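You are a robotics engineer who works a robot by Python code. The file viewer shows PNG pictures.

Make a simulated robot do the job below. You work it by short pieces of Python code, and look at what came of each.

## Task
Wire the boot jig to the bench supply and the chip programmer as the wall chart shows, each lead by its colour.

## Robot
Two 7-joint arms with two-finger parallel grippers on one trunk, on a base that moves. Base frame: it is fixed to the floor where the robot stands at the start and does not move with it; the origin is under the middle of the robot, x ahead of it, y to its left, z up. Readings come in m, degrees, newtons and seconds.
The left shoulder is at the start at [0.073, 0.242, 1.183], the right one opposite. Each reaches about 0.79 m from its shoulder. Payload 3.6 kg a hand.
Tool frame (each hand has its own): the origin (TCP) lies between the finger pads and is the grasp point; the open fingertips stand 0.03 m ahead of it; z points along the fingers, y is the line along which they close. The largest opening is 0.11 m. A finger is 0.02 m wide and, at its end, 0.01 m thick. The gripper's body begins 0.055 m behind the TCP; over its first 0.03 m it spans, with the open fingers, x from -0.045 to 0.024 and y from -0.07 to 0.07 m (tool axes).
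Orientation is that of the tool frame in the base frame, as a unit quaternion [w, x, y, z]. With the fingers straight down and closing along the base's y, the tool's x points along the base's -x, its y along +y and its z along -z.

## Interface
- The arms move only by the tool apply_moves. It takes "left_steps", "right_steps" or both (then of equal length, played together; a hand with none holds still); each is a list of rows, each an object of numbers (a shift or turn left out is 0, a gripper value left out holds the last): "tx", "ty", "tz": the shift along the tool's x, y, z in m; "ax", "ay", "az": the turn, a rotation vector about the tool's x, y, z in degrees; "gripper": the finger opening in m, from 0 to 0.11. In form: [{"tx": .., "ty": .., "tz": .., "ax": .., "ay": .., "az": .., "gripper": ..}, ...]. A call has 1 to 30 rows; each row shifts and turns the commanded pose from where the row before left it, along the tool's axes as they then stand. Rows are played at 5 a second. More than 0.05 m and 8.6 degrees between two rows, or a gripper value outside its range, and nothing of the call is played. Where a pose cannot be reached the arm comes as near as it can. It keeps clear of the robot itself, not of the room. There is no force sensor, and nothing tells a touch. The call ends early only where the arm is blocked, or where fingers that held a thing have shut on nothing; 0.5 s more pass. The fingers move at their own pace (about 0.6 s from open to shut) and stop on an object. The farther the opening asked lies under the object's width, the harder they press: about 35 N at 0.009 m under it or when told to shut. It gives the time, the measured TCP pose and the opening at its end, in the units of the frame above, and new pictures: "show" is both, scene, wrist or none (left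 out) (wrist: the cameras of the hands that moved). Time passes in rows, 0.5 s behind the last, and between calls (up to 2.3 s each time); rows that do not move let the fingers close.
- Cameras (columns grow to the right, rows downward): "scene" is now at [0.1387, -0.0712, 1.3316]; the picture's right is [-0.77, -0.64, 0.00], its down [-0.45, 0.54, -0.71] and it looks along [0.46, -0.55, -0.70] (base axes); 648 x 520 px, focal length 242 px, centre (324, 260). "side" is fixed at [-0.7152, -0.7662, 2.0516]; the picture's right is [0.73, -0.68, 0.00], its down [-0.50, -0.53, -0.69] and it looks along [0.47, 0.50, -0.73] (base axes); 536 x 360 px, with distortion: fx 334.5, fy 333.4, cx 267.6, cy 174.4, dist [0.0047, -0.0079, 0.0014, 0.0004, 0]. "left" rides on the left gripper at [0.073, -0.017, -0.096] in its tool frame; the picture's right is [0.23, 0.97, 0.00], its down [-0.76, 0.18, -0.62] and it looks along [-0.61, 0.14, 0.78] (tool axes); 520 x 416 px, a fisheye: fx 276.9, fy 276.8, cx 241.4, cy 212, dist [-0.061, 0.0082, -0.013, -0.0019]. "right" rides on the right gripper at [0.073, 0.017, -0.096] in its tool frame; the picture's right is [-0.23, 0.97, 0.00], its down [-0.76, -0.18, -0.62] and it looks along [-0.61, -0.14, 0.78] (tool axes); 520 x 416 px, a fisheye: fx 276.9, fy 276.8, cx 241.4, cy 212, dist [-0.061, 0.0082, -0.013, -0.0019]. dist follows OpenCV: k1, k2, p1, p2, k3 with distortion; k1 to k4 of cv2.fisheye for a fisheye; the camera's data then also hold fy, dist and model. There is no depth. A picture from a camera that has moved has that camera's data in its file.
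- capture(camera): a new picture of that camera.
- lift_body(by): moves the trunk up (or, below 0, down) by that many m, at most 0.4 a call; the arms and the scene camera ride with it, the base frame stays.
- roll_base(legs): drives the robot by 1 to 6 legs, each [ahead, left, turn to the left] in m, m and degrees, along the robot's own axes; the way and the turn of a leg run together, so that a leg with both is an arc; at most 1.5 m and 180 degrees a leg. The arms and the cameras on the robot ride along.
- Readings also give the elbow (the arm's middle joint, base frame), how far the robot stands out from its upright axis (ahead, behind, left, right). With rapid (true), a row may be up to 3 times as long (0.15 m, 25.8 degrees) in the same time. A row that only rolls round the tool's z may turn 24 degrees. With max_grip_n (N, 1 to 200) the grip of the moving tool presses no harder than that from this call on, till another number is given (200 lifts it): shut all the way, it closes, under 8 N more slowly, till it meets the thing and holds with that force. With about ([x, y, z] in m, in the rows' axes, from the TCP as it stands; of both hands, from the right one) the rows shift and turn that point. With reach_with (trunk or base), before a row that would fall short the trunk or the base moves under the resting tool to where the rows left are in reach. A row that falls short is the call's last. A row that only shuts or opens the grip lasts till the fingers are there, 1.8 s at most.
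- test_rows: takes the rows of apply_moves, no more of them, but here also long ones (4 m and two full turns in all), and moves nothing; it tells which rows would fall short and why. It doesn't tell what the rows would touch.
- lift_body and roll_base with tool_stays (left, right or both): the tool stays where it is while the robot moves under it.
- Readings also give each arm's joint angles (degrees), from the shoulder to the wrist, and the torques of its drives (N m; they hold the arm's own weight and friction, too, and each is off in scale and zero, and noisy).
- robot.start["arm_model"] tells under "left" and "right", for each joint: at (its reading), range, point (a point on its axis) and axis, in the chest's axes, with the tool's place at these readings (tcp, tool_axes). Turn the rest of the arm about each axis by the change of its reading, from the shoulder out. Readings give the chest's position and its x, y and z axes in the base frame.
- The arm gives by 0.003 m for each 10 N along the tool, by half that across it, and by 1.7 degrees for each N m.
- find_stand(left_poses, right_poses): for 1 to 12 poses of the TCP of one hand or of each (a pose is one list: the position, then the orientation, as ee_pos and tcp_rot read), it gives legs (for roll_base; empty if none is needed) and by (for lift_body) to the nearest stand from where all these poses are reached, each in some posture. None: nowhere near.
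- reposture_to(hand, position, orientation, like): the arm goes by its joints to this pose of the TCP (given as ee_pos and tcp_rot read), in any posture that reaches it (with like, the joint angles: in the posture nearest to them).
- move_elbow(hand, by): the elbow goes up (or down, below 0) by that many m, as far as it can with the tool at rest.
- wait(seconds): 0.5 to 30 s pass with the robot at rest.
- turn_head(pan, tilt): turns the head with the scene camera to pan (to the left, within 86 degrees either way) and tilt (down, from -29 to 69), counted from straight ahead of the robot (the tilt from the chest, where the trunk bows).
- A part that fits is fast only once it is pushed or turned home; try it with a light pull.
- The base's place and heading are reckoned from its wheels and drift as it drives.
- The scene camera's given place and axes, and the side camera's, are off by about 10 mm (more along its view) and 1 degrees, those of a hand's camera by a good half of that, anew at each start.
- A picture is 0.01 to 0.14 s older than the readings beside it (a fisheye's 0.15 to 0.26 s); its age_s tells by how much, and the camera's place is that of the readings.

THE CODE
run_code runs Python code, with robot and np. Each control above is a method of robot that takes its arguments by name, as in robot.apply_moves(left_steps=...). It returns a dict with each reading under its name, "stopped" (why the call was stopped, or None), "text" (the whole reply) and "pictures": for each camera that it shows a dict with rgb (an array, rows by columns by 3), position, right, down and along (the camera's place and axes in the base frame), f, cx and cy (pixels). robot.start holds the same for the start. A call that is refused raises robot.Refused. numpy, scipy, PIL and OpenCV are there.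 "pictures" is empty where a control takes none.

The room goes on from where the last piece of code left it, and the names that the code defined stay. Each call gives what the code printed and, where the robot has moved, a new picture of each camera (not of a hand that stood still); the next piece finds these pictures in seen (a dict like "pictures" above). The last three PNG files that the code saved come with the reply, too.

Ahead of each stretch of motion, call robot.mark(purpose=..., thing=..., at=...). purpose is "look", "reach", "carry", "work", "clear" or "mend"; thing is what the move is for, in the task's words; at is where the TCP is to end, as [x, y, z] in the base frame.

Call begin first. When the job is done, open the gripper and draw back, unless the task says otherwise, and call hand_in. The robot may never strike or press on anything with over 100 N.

Request:
begin()

```text
The code runs in /workdir/runs/start0.
time: 0.0
left_ee_pos: [0.4751, -0.0087, 1.1016]
left_tcp_rot: [0.0, 0.0, 1.0, 0.0]
left_width: 0.1104
left_joint angles: [112.9, 9.1, -88.6, 83.9, 142.8, -116.8, 114.8]
left_joint torques: [16.32, 0.61, 6.81, -1.08, 0.03, 0.11, 0.15]
left_elbow: [0.3763, 0.2634, 1.2616]
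right_ee_pos: [0.2759, -0.3862, 1.062]
right_tcp_rot: [0.0, 0.0, 1.0, 0.0]
right_width: 0.1099
right_joint angles: [29.4, 129.4, -24.8, 140.7, -85.0, 74.9, -172.3]
right_joint torques: [2.25, 6.18, 5.13, -4.24, -0.03, -0.04, -0.01]
right_elbow: [0.0317, -0.4903, 1.3695]
trunk travel left (down, up): [-0.299, 0.465]
robot x, y, heading: [0.0013, 0.0015, 0.1]
stands out: [0.532, 0.27, 0.32, 0.568]
chest position: [0.0534, 0.0, 1.1855]
chest axes: [[0.9888, 0.0, -0.1491], [0.0, 1.0, 0.0002], [0.1491, -0.0002, 0.9888]]
head pan, tilt: [-50.2, 44.6]
at 0 s; pictures: scene, right, left, side
```

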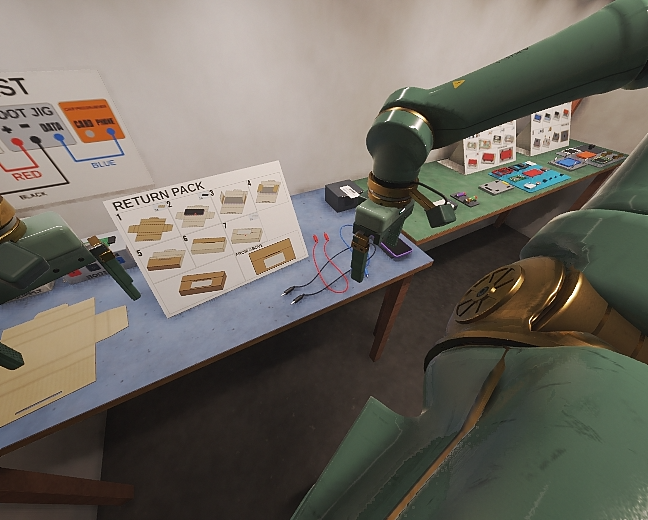

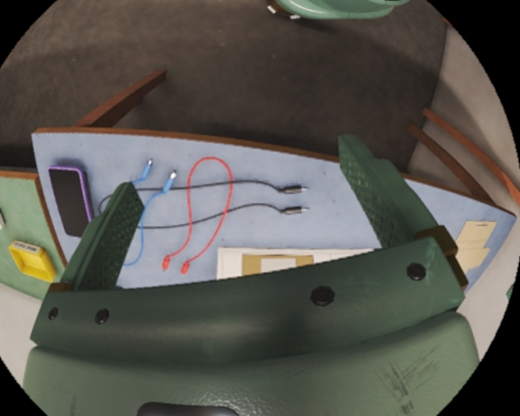

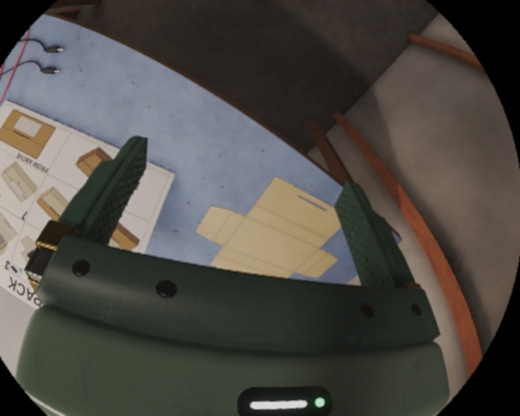

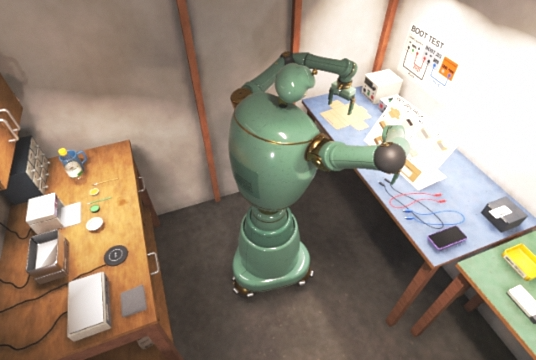

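```python
from PIL import Image
import cv2, os
print(os.getcwd())
S=robot.start
print(S.keys())
def save(pic,name,scale=2,crop=None):
    a=pic['rgb'] if isinstance(pic,dict) else pic
    if crop: a=a[crop[1]:crop[3],crop[0]:crop[2]]
    im=Image.fromarray(np.asarray(a).astype(np.uint8)).resize((int(a.shape[1]*scale),int(a.shape[0]*scale)),Image.LANCZOS)
    im.save(name)
for k,v in S['pictures'].items():
    print(k,{kk:vv for kk,vv in v.items() if kk!='rgb'})
print(S['arm_model'])
save(S['pictures']['scene'],'a.png',2)
save(S['pictures']['side'],'b.png',5,(280,0,536,280))
```

```text
/workdir/runs/start0
dict_keys(['stopped', 'text', 'time', 'left_ee_pos', 'left_tcp_rot', 'left_width', 'left_joint angles', 'left_joint torques', 'left_elbow', 'right_ee_pos', 'right_tcp_rot', 'right_width', 'right_joint angles', 'right_joint torques', 'right_elbow', 'trunk travel left (down, up)', 'robot x, y, heading', 'stands out', 'chest position', 'chest axes', 'head pan, tilt', 'pictures', 'arm_model'])
scene {'position': array([ 0.1387, -0.0712,  1.3316]), 'right': array([-7.683e-01, -6.400e-01,  2.000e-04]), 'down': array([-0.4496,  0.5395, -0.7118]), 'along': array([ 0.4555, -0.547 , -0.7023]), 'f': 241.9, 'cx': 324.0, 'cy': 260.0, 'age_s': 0.034}
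right {'position': array([ 0.2029, -0.3701,  1.1558]), 'right': array([ 2.273e-01,  9.739e-01, -3.000e-04]), 'down': array([ 0.7619, -0.1776,  0.6229]), 'along': array([ 0.6065, -0.1418, -0.7824]), 'f': 276.9, 'cx': 241.4, 'cy': 212.0, 'fy': 276.8, 'dist': array([-0.061 ,  0.0082, -0.013 , -0.0019]), 'model': 'fisheye', 'age_s': 0.159}
left {'position': array([ 0.4037, -0.0251,  1.1964]), 'right': array([-2.281e-01,  9.736e-01, -2.000e-04]), 'down': array([0.7629, 0.1788, 0.6212]), 'along': array([ 0.6048,  0.1416, -0.7836]), 'f': 276.9, 'cx': 241.4, 'cy': 212.0, 'fy': 276.8, 'dist': array([-0.061 ,  0.0082, -0.013 , -0.0019]), 'model': 'fisheye', 'age_s': 0.201}
side {'position': array([-0.7152, -0.7662,  2.0516]), 'right': array([ 0.7287, -0.6849,  0.    ]), 'down': array([-0.498 , -0.5299, -0.6865]), 'along': array([ 0.4701,  0.5002, -0.7271]), 'f': 334.5, 'cx': 267.6, 'cy': 174.4, 'fy': 333.4, 'dist': array([ 0.0047, -0.0079,  0.0014,  0.0004,  0.    ]), 'model': 'radial', 'age_s': 0.023}
{'left': {'at': [112.86, 9.12, -88.63, 83.95, 142.79, -116.76, 114.75], 'range': [[-66.0, 170.0], [-23.0, 147.0], [-147.0, 147.0], [2.0, 144.0], [-164.0, 164.0], [-164.0, 164.0], [-172.0, 172.0]], 'point': [[0.0194, 0.1739, 0.0002], [0.0194, 0.2419, 0.0002], [0.1046, 0.2568, 0.0361], [0.3072, 0.2626, 0.1224], [0.3546, 0.1813, 0.1446], [0.4, -0.0077, 0.1689], [0.4082, -0.0077, 0.1145]], 'axis': [[0.0, -1.0, 0.0002], [-0.3888, 0.0002, 0.9213], [-0.9097, -0.1585, -0.3839], [0.3922, -0.0237, -0.9196], [-0.2318, 0.9649, -0.1237], [-0.8526, 0.3619, 0.377], [-0.1493, 0.0003, 0.9888]], 'slides': [False, False, False, False, False, False, False], 'tcp': [0.4283, -0.0077, -0.019], 'tool_axes': [[-0.9888, -0.001, -0.1493], [-0.0009, 1.0, -0.0005], [0.1493, -0.0003, -0.9888]]}, 'right': {'at':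 [29.44, 129.43, -24.78, 140.7, -84.97, 74.88, -172.28], 'range': [[-66.0, 170.0], [-23.0, 147.0], [-147.0, 147.0], [2.0, 144.0], [-164.0, 164.0], [-164.0, 164.0], [-172.0, 172.0]], 'point': [[0.0194, -0.1735, 0.0002], [0.0194, -0.2415, 0.0002], [-0.0098, -0.3138, 0.052], [-0.0503, -0.4902, 0.1776], [0.043, -0.4709, 0.1617], [0.2082, -0.3869, 0.0983], [0.2164, -0.3869, 0.0439]], 'axis': [[0.0, -1.0, 0.0002], [-0.8707, -0.0001, -0.4918], [-0.3124, -0.7723, 0.5532], [0.02, 0.5768, 0.8166], [0.8433, 0.4291, -0.3237], [-0.04, 0.858, -0.5121], [0.1491, -0.0002, -0.9888]], 'slides': [False, False, False, False, False, False, False], 'tcp': [0.2365, -0.387, -0.0895], 'tool_axes': [[-0.9888, 0.0004, -0.1491], [0.0004, 1.0, -0.0002], [0.1491, -0.0002, -0.9888]]}}
at 0 s; pictures: a.png, b.png
```

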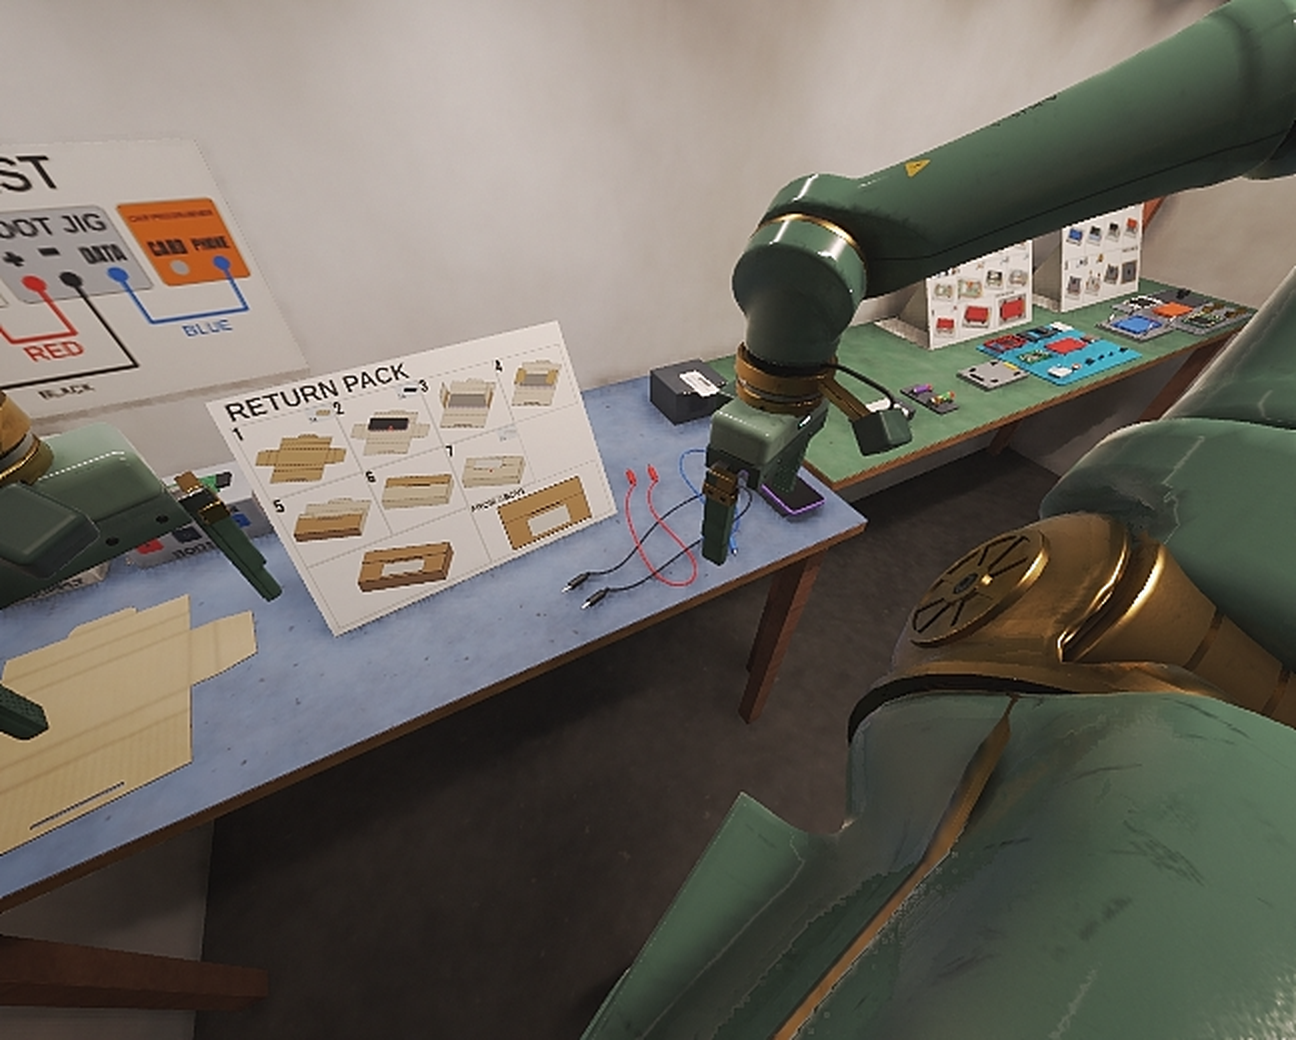

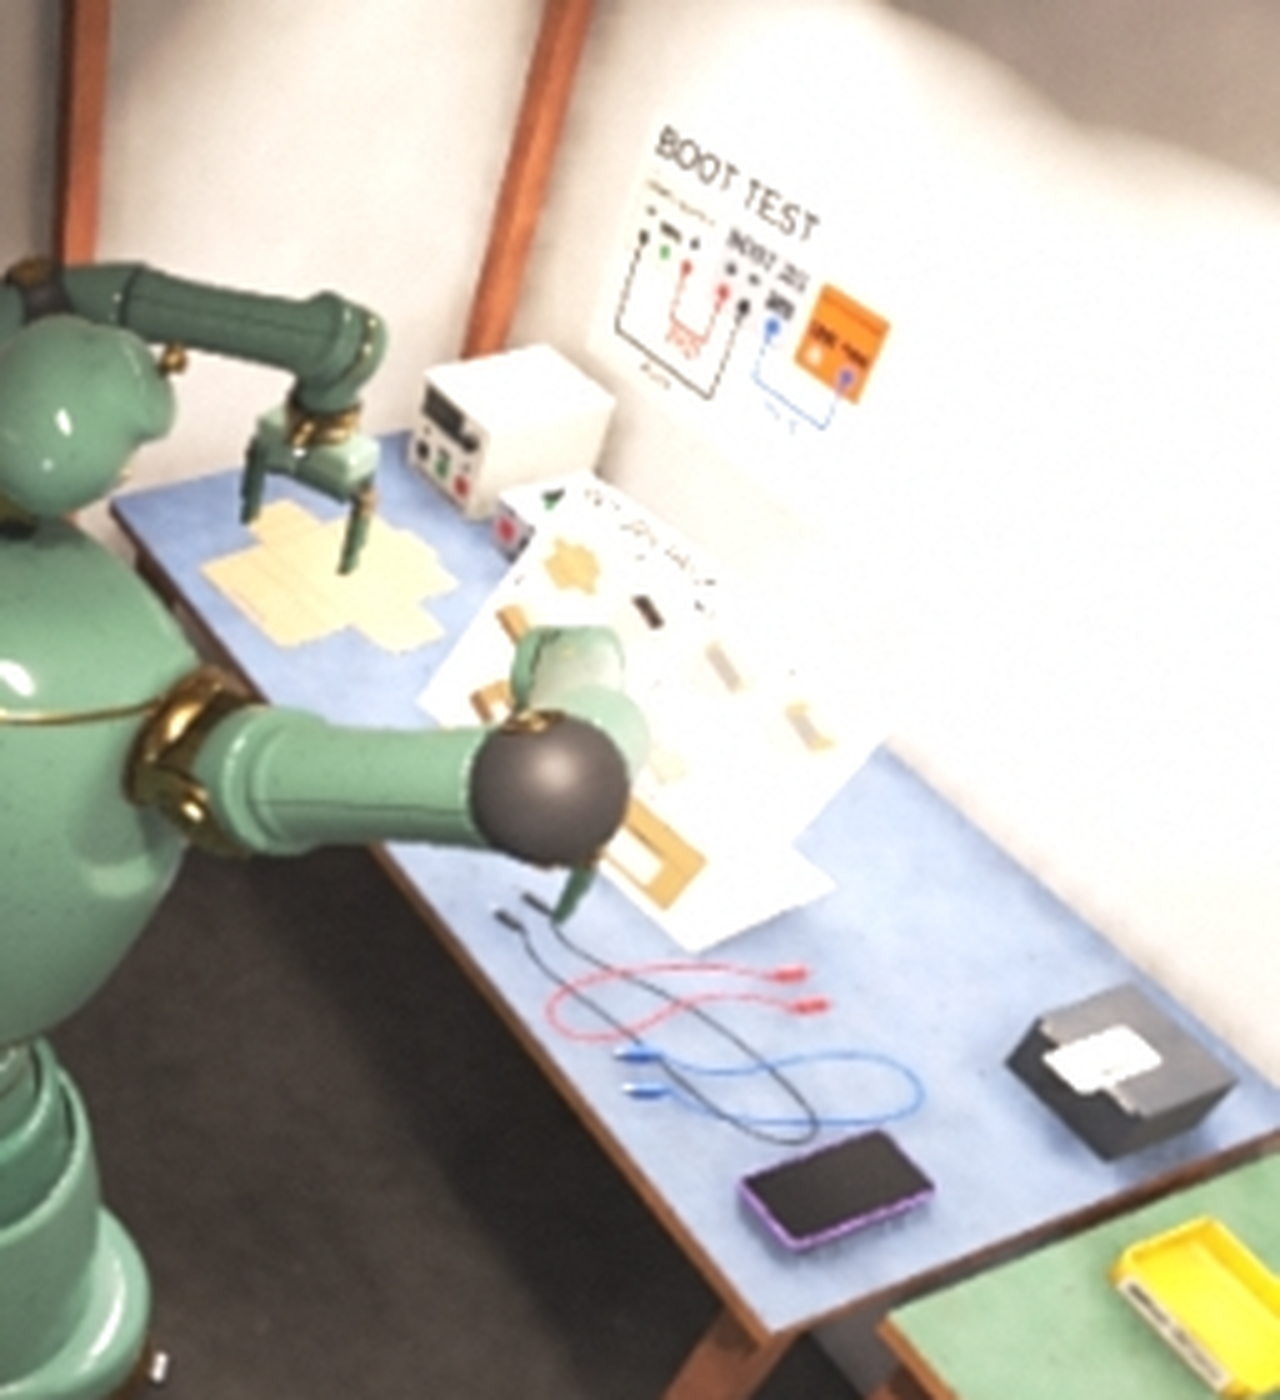

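```python
robot.mark(purpose="look",thing="wall chart, boot jig, bench supply and chip programmer",at=[0.4751,-0.0087,1.1016])
r=robot.turn_head(pan=-8,tilt=28)
print(r['text'])
P1=r['pictures']['scene']
save(P1,'a.png',2.5)
```

```text
time: 1.5
left_ee_pos: [0.4751, -0.0087, 1.1016]
left_tcp_rot: [0.0, 0.0, 1.0, 0.0]
left_width: 0.1104
left_joint angles: [112.9, 9.1, -88.6, 83.9, 142.8, -116.8, 114.7]
left_joint torques: [15.67, 0.67, 6.72, -0.5, 0.04, 0.12, 0.23]
left_elbow: [0.3763, 0.2634, 1.2616]
right_ee_pos: [0.276, -0.3862, 1.062]
right_tcp_rot: [0.0, 0.0, 1.0, 0.0]
right_width: 0.1099
right_joint angles: [29.4, 129.4, -24.8, 140.7, -85.0, 74.9, -172.3]
right_joint torques: [2.27, 6.19, 5.12, -4.15, -0.03, -0.04, -0.03]
right_elbow: [0.0317, -0.4903, 1.3695]
trunk travel left (down, up): [-0.299, 0.465]
robot x, y, heading: [0.0013, 0.0015, 0.1]
stands out: [0.532, 0.27, 0.32, 0.568]
chest position: [0.0534, 0.0, 1.1855]
chest axes: [[0.9888, 0.0, -0.1491], [0.0, 1.0, 0.0002], [0.1491, -0.0002, 0.9888]]
head pan, tilt: [-8.0, 28.0]
at 1 s; pictures: scene, side, a.png
```

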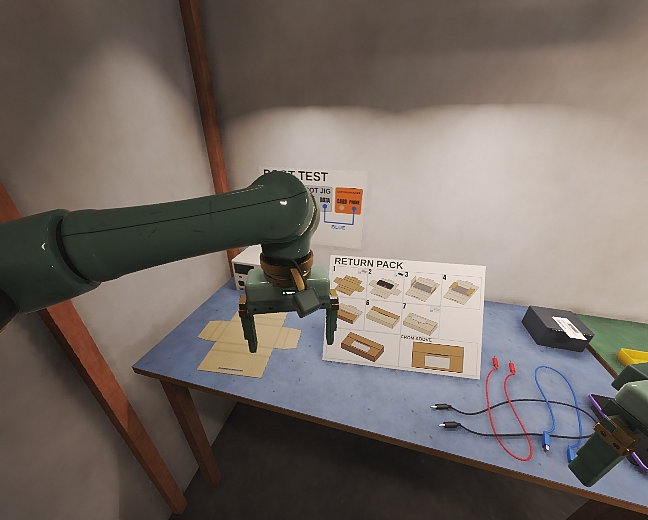

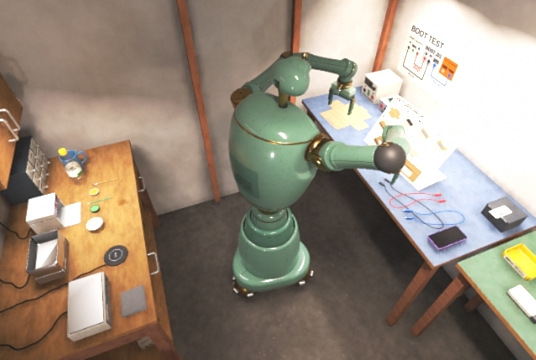

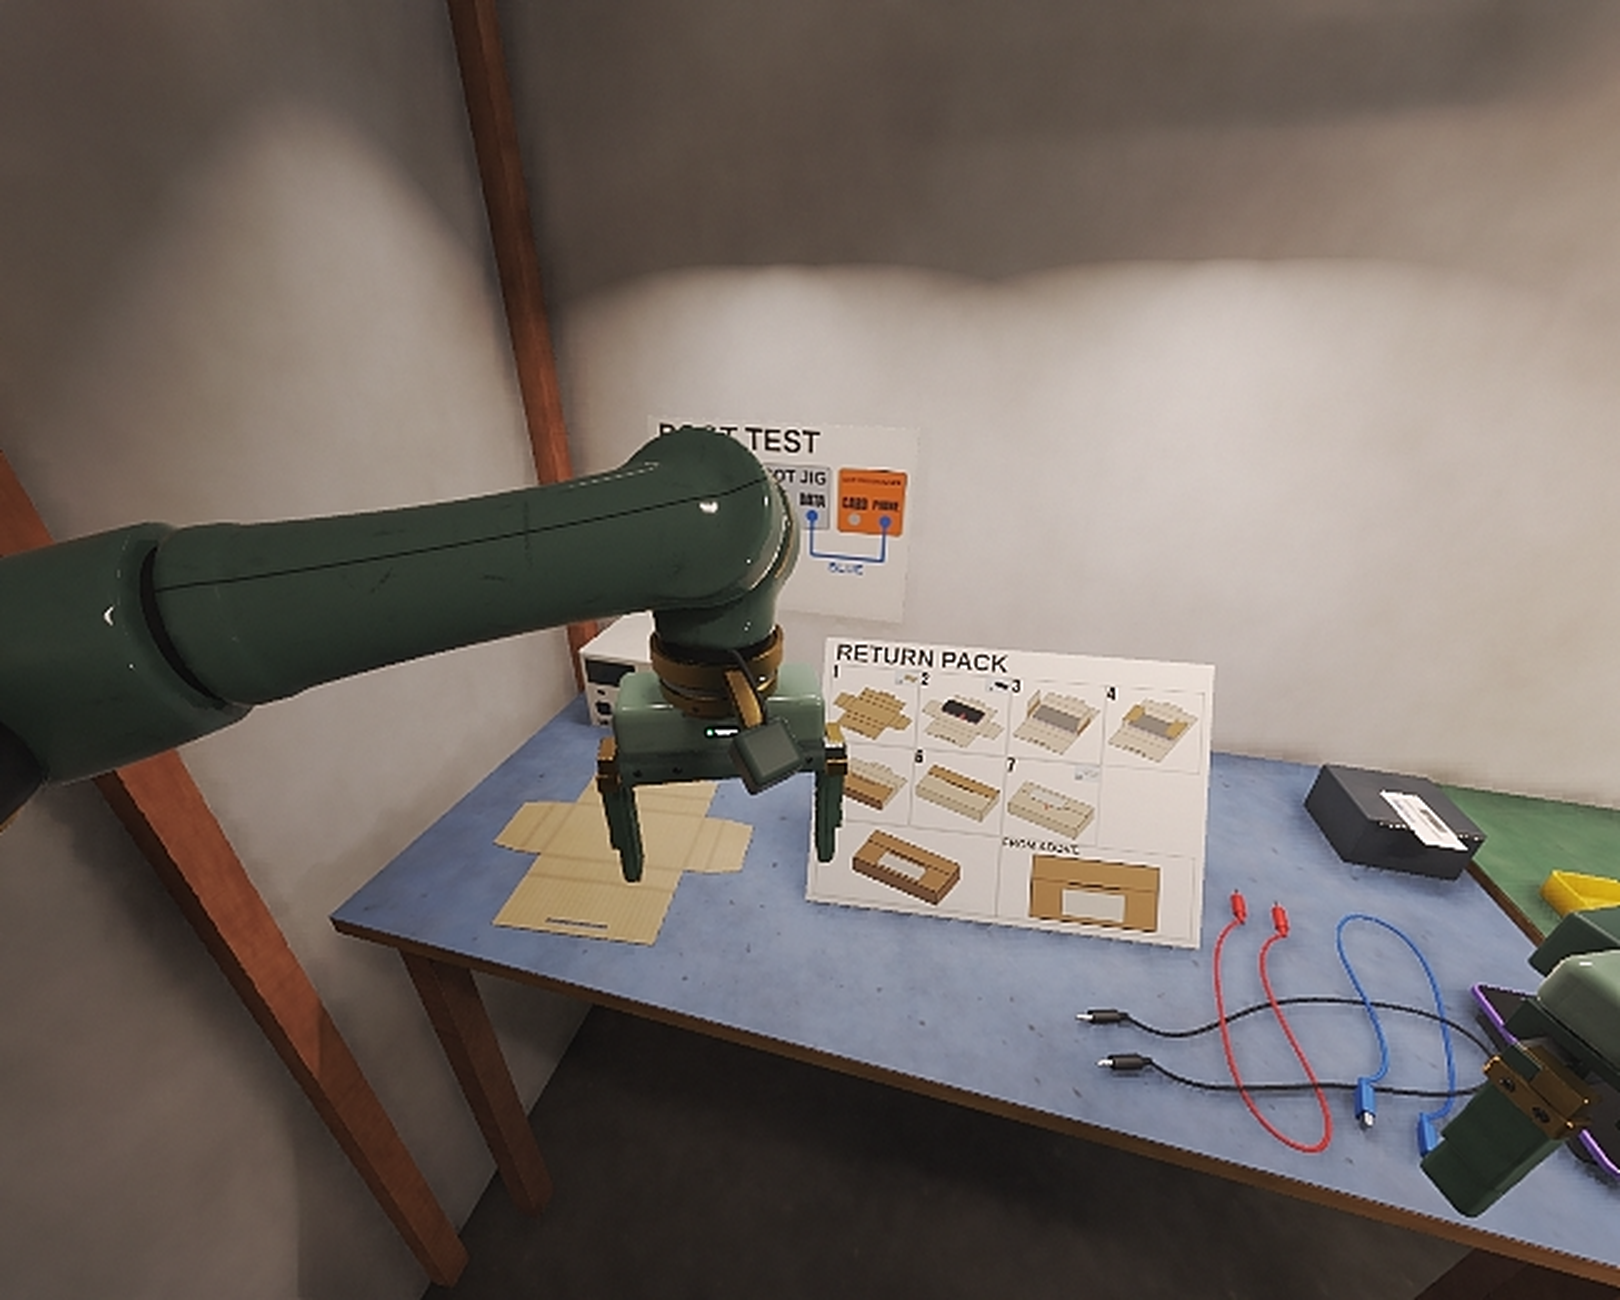

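```python
from scipy.spatial.transform import Rotation as Rot
from scipy.optimize import least_squares
np.set_printoptions(precision=4,suppress=True,linewidth=160)
def camR(p): return np.stack([p['right'],p['down'],p['along']],1)
def camK(p): return np.array([[p['f'],0,p['cx']],[0,p.get('fy',p['f']),p['cy']],[0,0,1.]])
def rayc(p,uv):
    uv=np.array(uv,float).reshape(-1,1,2); m=p.get('model')
    if m=='fisheye': n=cv2.fisheye.undistortPoints(uv,camK(p),np.array(p['dist'],float).reshape(4,1))
    elif m=='radial': n=cv2.undistortPoints(uv,camK(p),np.array(p['dist'],float))
    else: n=(uv-[p['cx'],p['cy']])/p['f']
    n=n.reshape(-1,2); d=np.c_[n,np.ones(len(n))]
    return d/np.linalg.norm(d,axis=1)[:,None]
def ray(p,uv): return (rayc(p,uv)@camR(p).T)[0]
def proj(p,X):
    X=np.array(X,float).reshape(-1,3); c=(X-p['position'])@camR(p); m=p.get('model')
    if m=='fisheye':
        rr=np.hypot(c[:,0],c[:,1])+1e-12; th=np.arctan2(rr,c[:,2]); k=p['dist']
        td=th*(1+k[0]*th**2+k[1]*th**4+k[2]*th**6+k[3]*th**8)
        return np.c_[p['cx']+p['f']*td*c[:,0]/rr,p['cy']+p['fy']*td*c[:,1]/rr]
    if m=='radial': return cv2.projectPoints(c.reshape(-1,1,3),np.zeros(3),np.zeros(3),camK(p),np.array(p['dist'],float))[0].reshape(-1,2)
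    return c[:,:2]/c[:,2:]*p['f']+[p['cx'],p['cy']]
def onz(p,uv,z):
    d=ray(p,uv); return p['position']+d*(z-p['position'][2])/d[2]
def tri(*obs):
    A=np.zeros((3,3));b=np.zeros(3)
    for p,uv in obs:
        d=ray(p,uv);M=np.eye(3)-np.outer(d,d);A+=M;b+=M@p['position']
    X=np.linalg.solve(A,b)
    return X,[np.round(proj(p,X)[0]-uv,1).tolist() for p,uv in obs]
P0=S['pictures']['scene'];SD=S['pictures']['side'];R0=S['pictures']['right'];L0=S['pictures']['left']
sd=lambda u,v:(280+u/5-.4,v/5-.4)
print('black1',tri((P0,(289,290)),(P1,(441.5,406.5)),(SD,sd(537,905)),(R0,(293,210)),(L0,(50,70))))
print('black2',tri((P0,(298,299)),(P1,(451,425)),(SD,sd(508,920)),(R0,(293,190)),(L0,(54,49))))
print('red1',tri((P0,(315.5,239)),(P1,(495,363)),(SD,sd(790,975)),(R0,(185,267))))
print('red2',tri((P0,(326,236.5)),(P1,(511.5,367.5)),(SD,sd(810,1007)),(R0,(167,262))))
print('corner left front',tri((P1,(132.5,367.5)),(SD,sd(110,497))))
print('corner right front',tri((P0,(433.5,261)),(SD,sd(772,1330)),(R0,(33,133))))
print('card bl',tri((P0,(167.5,317.5)),(P1,(322.5,359.5)),(SD,sd(417,700))))
print('card br',tri((P0,(308.5,257)),(P1,(479.5,378.5)),(SD,sd(695,952)),(R0,(218,249))))
print('card tl',tri((P0,(103,201.5)),(P1,(331,255))))
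print('card tr',tri((P0,(278.5,160.5)),(P1,(486,266))))
print(P1['position'],P0['position'])
save(P0,'a.png',8,(0,190,170,330))
save(SD,'b.png',12,(350,55,460,160))
```

```text
black1 (array([ 0.4917, -0.3442,  0.793 ]), [[1.1, -2.8], [1.3, -5.6], [-2.7, 1.6], [2.9, -4.3], [0.2, 3.0]])
black2 (array([ 0.4499, -0.3381,  0.7957]), [[1.1, -3.5], [0.2, -6.2], [-2.5, 1.8], [4.0, -4.6], [-0.4, 2.4]])
red1 (array([ 0.591 , -0.5686,  0.7897]), [[0.2, -3.2], [0.7, -5.9], [-2.2, 2.7], [5.0, -4.6]])
red2 (array([ 0.5692, -0.6009,  0.7906]), [[0.3, -2.8], [0.7, -5.6], [-2.1, 2.4], [4.6, -4.3]])
corner left front (array([0.5621, 0.3128, 0.9405]), [[4.7, -0.5], [-1.1, -0.7]])
corner right front (array([ 0.2286, -0.7401,  0.7919]), [[1.0, -6.3], [-2.8, 1.6], [5.3, -2.0]])
card bl (array([ 0.6577, -0.0778,  0.8004]), [[0.8, -1.8], [0.2, -4.4], [-2.2, 1.6]])
card br (array([ 0.5531, -0.4887,  0.7875]), [[-0.0, -4.4], [-0.2, -6.0], [-2.3, 2.5], [4.4, -5.9]])
card tl (array([ 0.7348, -0.1127,  1.0797]), [[-0.5, 1.5], [0.8, -0.8]])
card tr (array([ 0.6557, -0.4975,  1.0602]), [[-0.2, 0.7], [0.5, -0.6]])
[ 0.1831 -0.0148  1.3604] [ 0.1387 -0.0712  1.3316]
at 1 s; pictures: a.png, b.png
```

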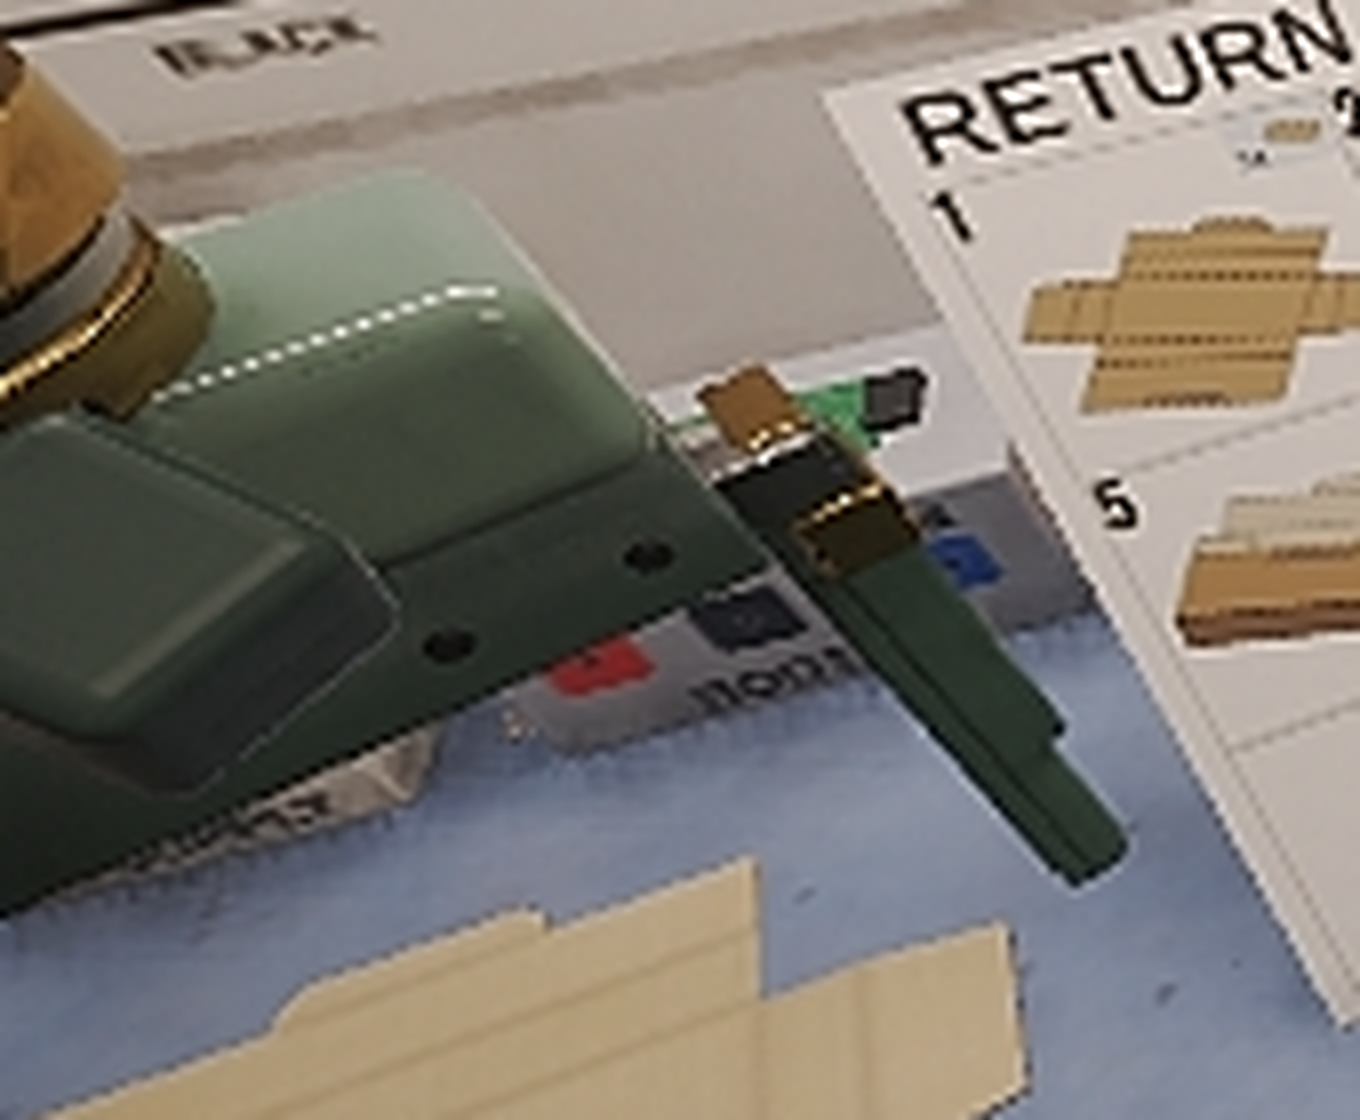

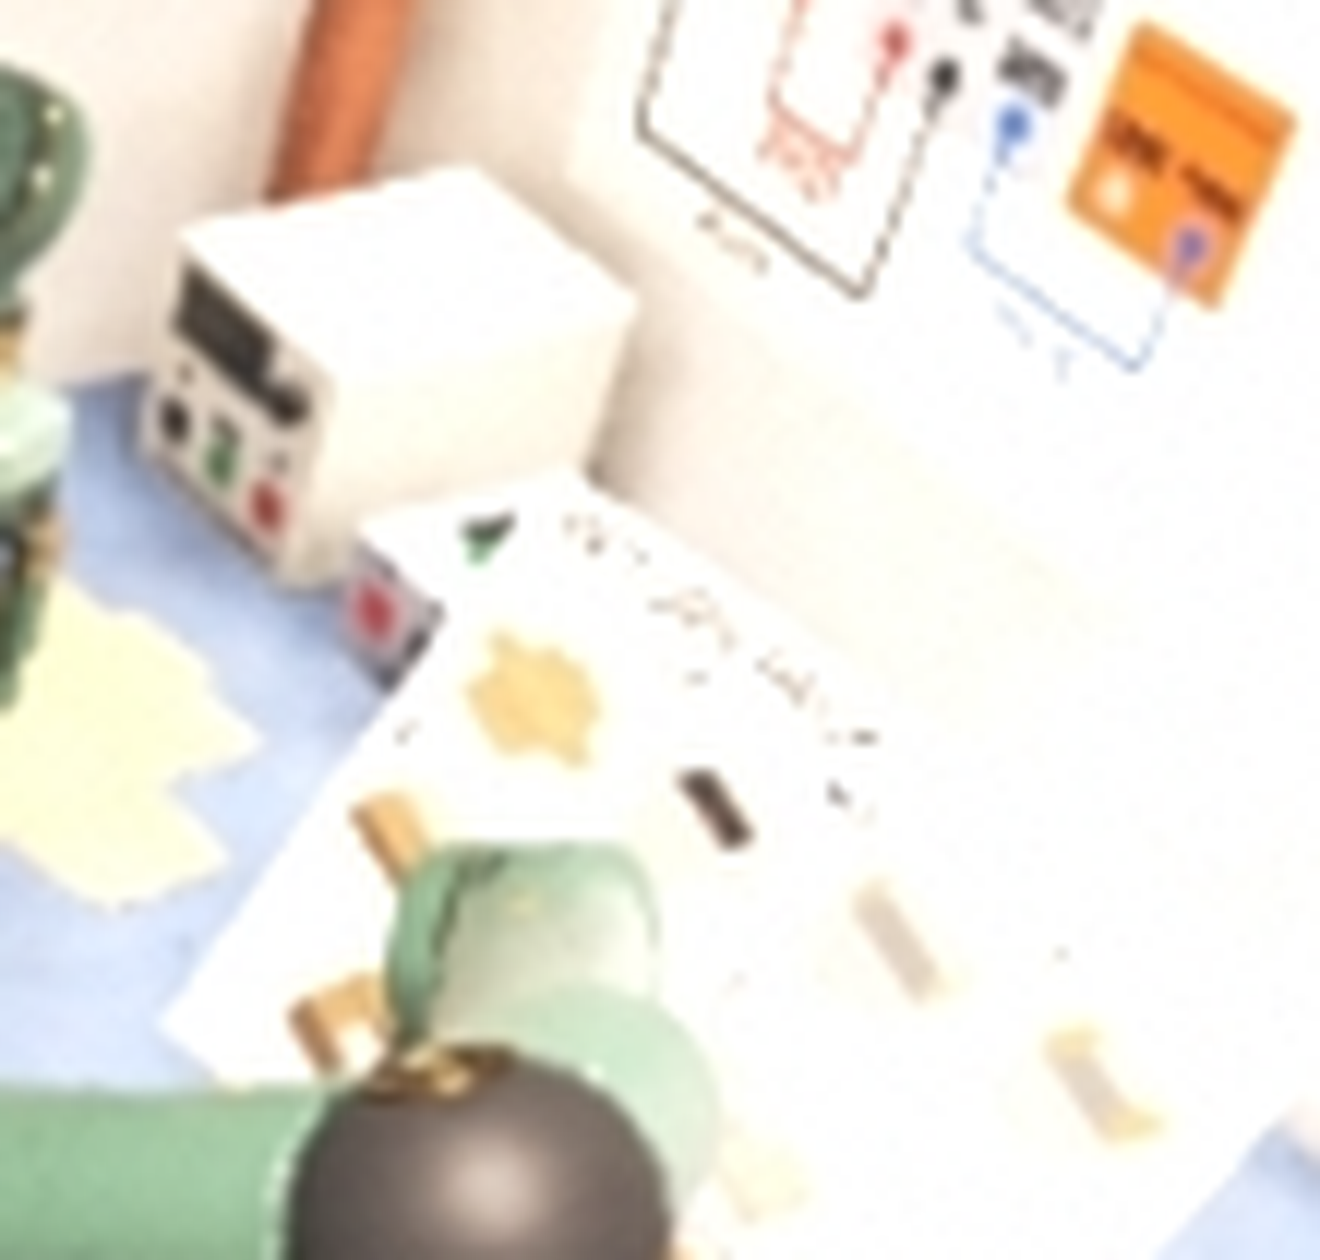

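```python
def topview(p,z,x0=0.15,x1=1.25,y0=-1.0,y1=0.7,res=0.0012,grid=0.1):
    xs=np.arange(x1,x0,-res);ys=np.arange(y1,y0,-res)
    Y,X=np.meshgrid(ys,xs)
    pts=np.c_[X.ravel(),Y.ravel(),np.full(X.size,z)]
    uv=proj(p,pts).astype(np.float32).reshape(*X.shape,2)
    im=cv2.remap(np.ascontiguousarray(p['rgb']).astype(np.uint8),uv[...,0],uv[...,1],cv2.INTER_CUBIC)
    for x in np.arange(np.ceil(x0/grid)*grid,x1,grid):
        r_=int((x1-x)/res);cv2.line(im,(0,r_),(im.shape[1],r_),(0,255,0),1);cv2.putText(im,'%.2f'%x,(2,r_-2),0,.45,(255,255,0),1)
    for y in np.arange(np.ceil(y0/grid)*grid,y1,grid):
        c=int((y1-y)/res);cv2.line(im,(c,0),(c,im.shape[0]),(0,255,0),1);cv2.putText(im,'%.2f'%y,(c+2,12),0,.45,(255,255,0),1)
    return im
save(topview(P1,0.79),'a.png',1);save(topview(SD,0.79),'b.png',1);save(topview(P0,0.79),'c.png',1)
```

```text
at 1 s; pictures: a.png, b.png, c.png
```

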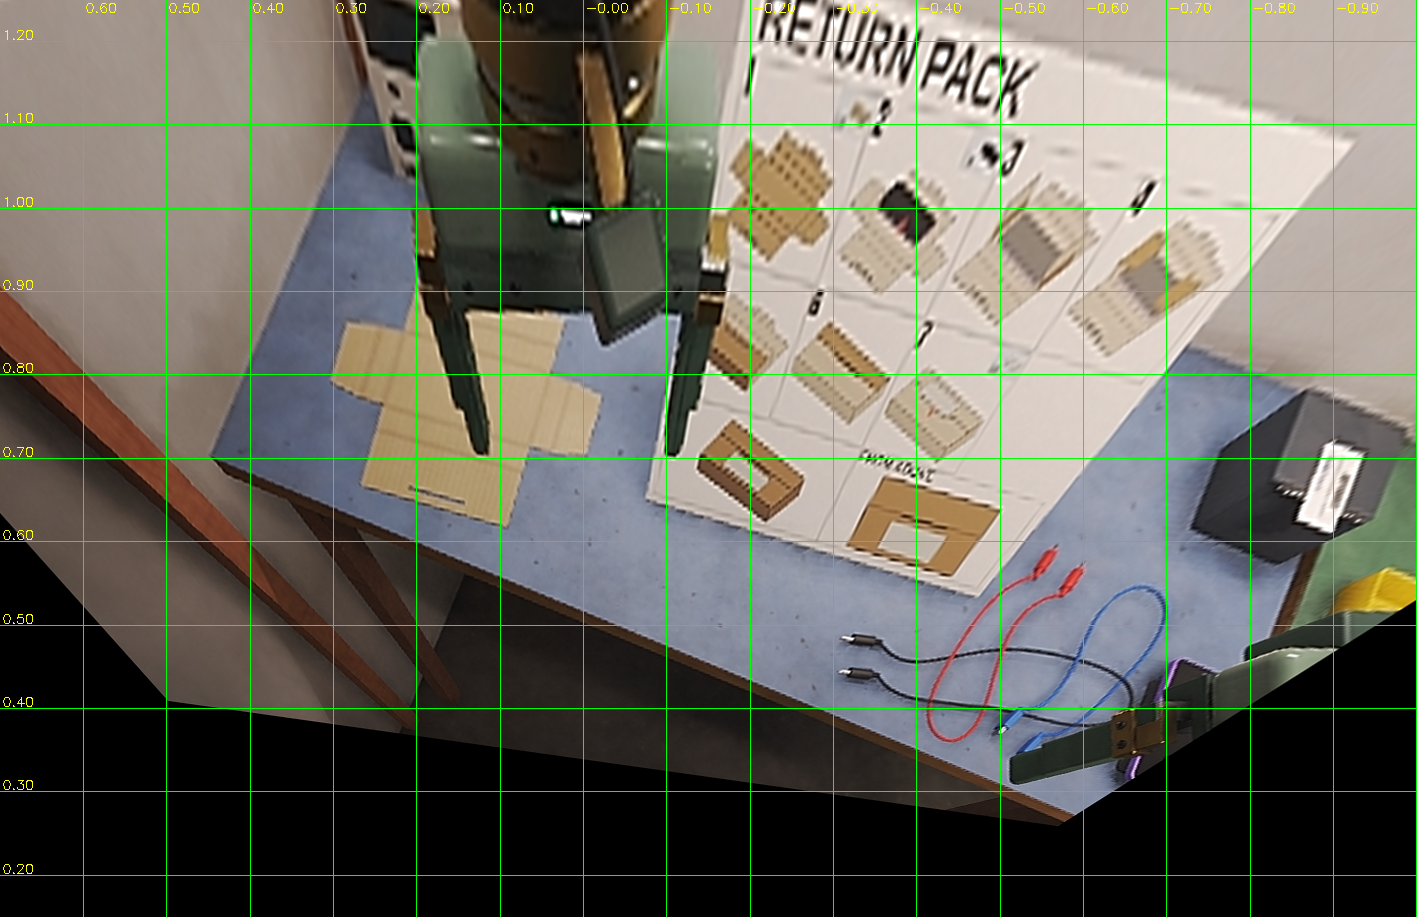

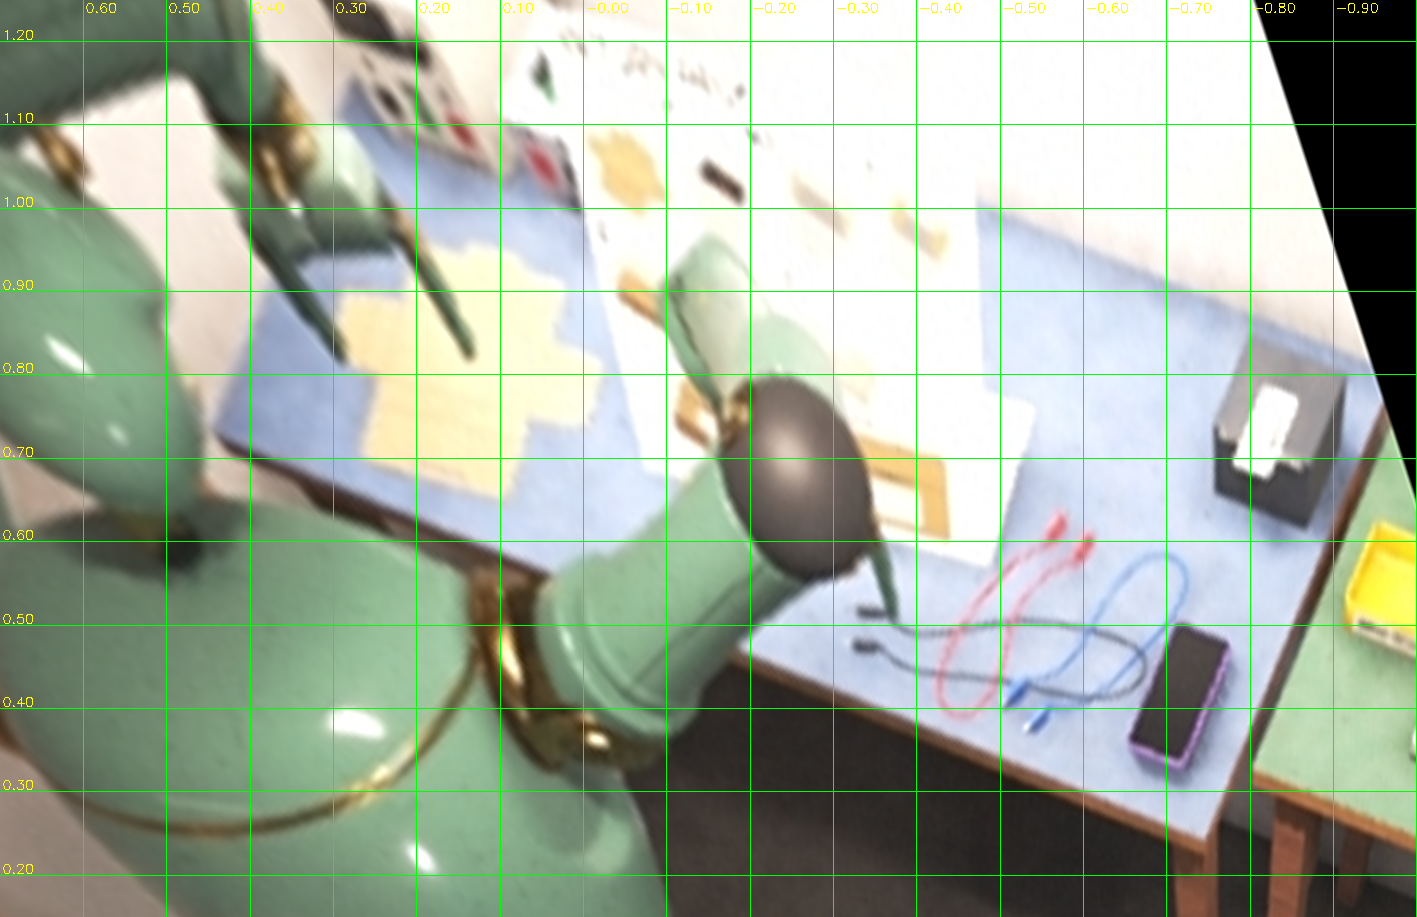

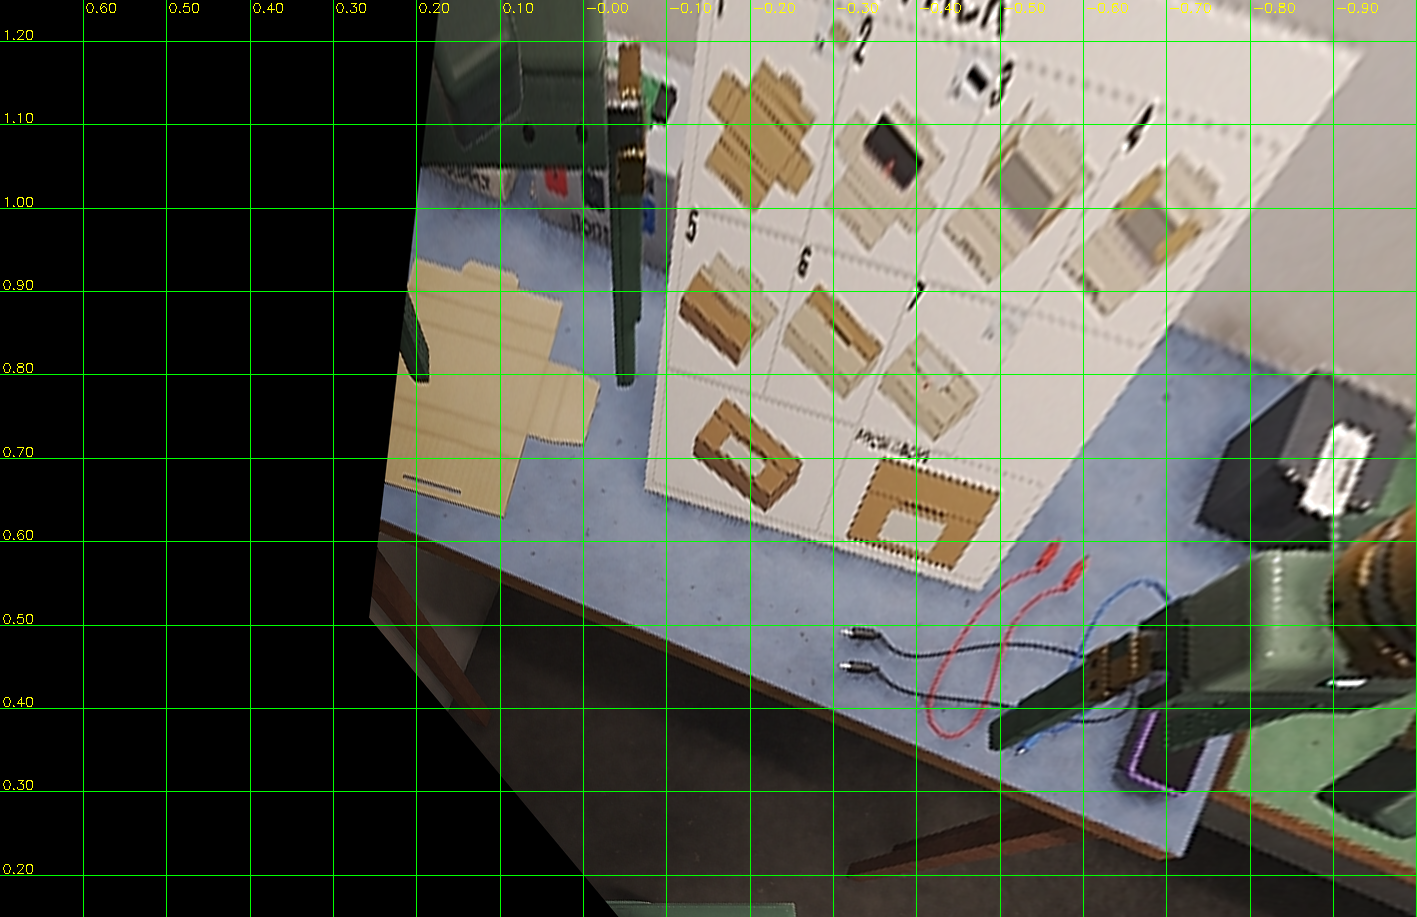

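```python
import datetime;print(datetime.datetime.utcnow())
def avg(cam,n=4):
    ps=[robot.capture(camera=cam)['pictures'][cam] for i in range(n)]
    p=dict(ps[-1]);p['rgb']=np.mean([q['rgb'].astype(float) for q in ps],0).round().astype(np.uint8);return p
Ra=avg('right');P1a=avg('scene')
save(P1a,'a.png',7,(420,345,620,475));save(Ra,'b.png',6,(80,140,320,290))
print(robot.capture(camera='side')['time'])
```

```text
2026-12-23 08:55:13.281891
Traceback (most recent call last):
  File "code5", line 8, in <module>
    print(robot.capture(camera='side')['time'])
          ~~~~~~~~~~~~~~~~~~~~~~~~~~~~^^^^^^^^
KeyError: 'time'
at 1 s; pictures: a.png, b.png
```

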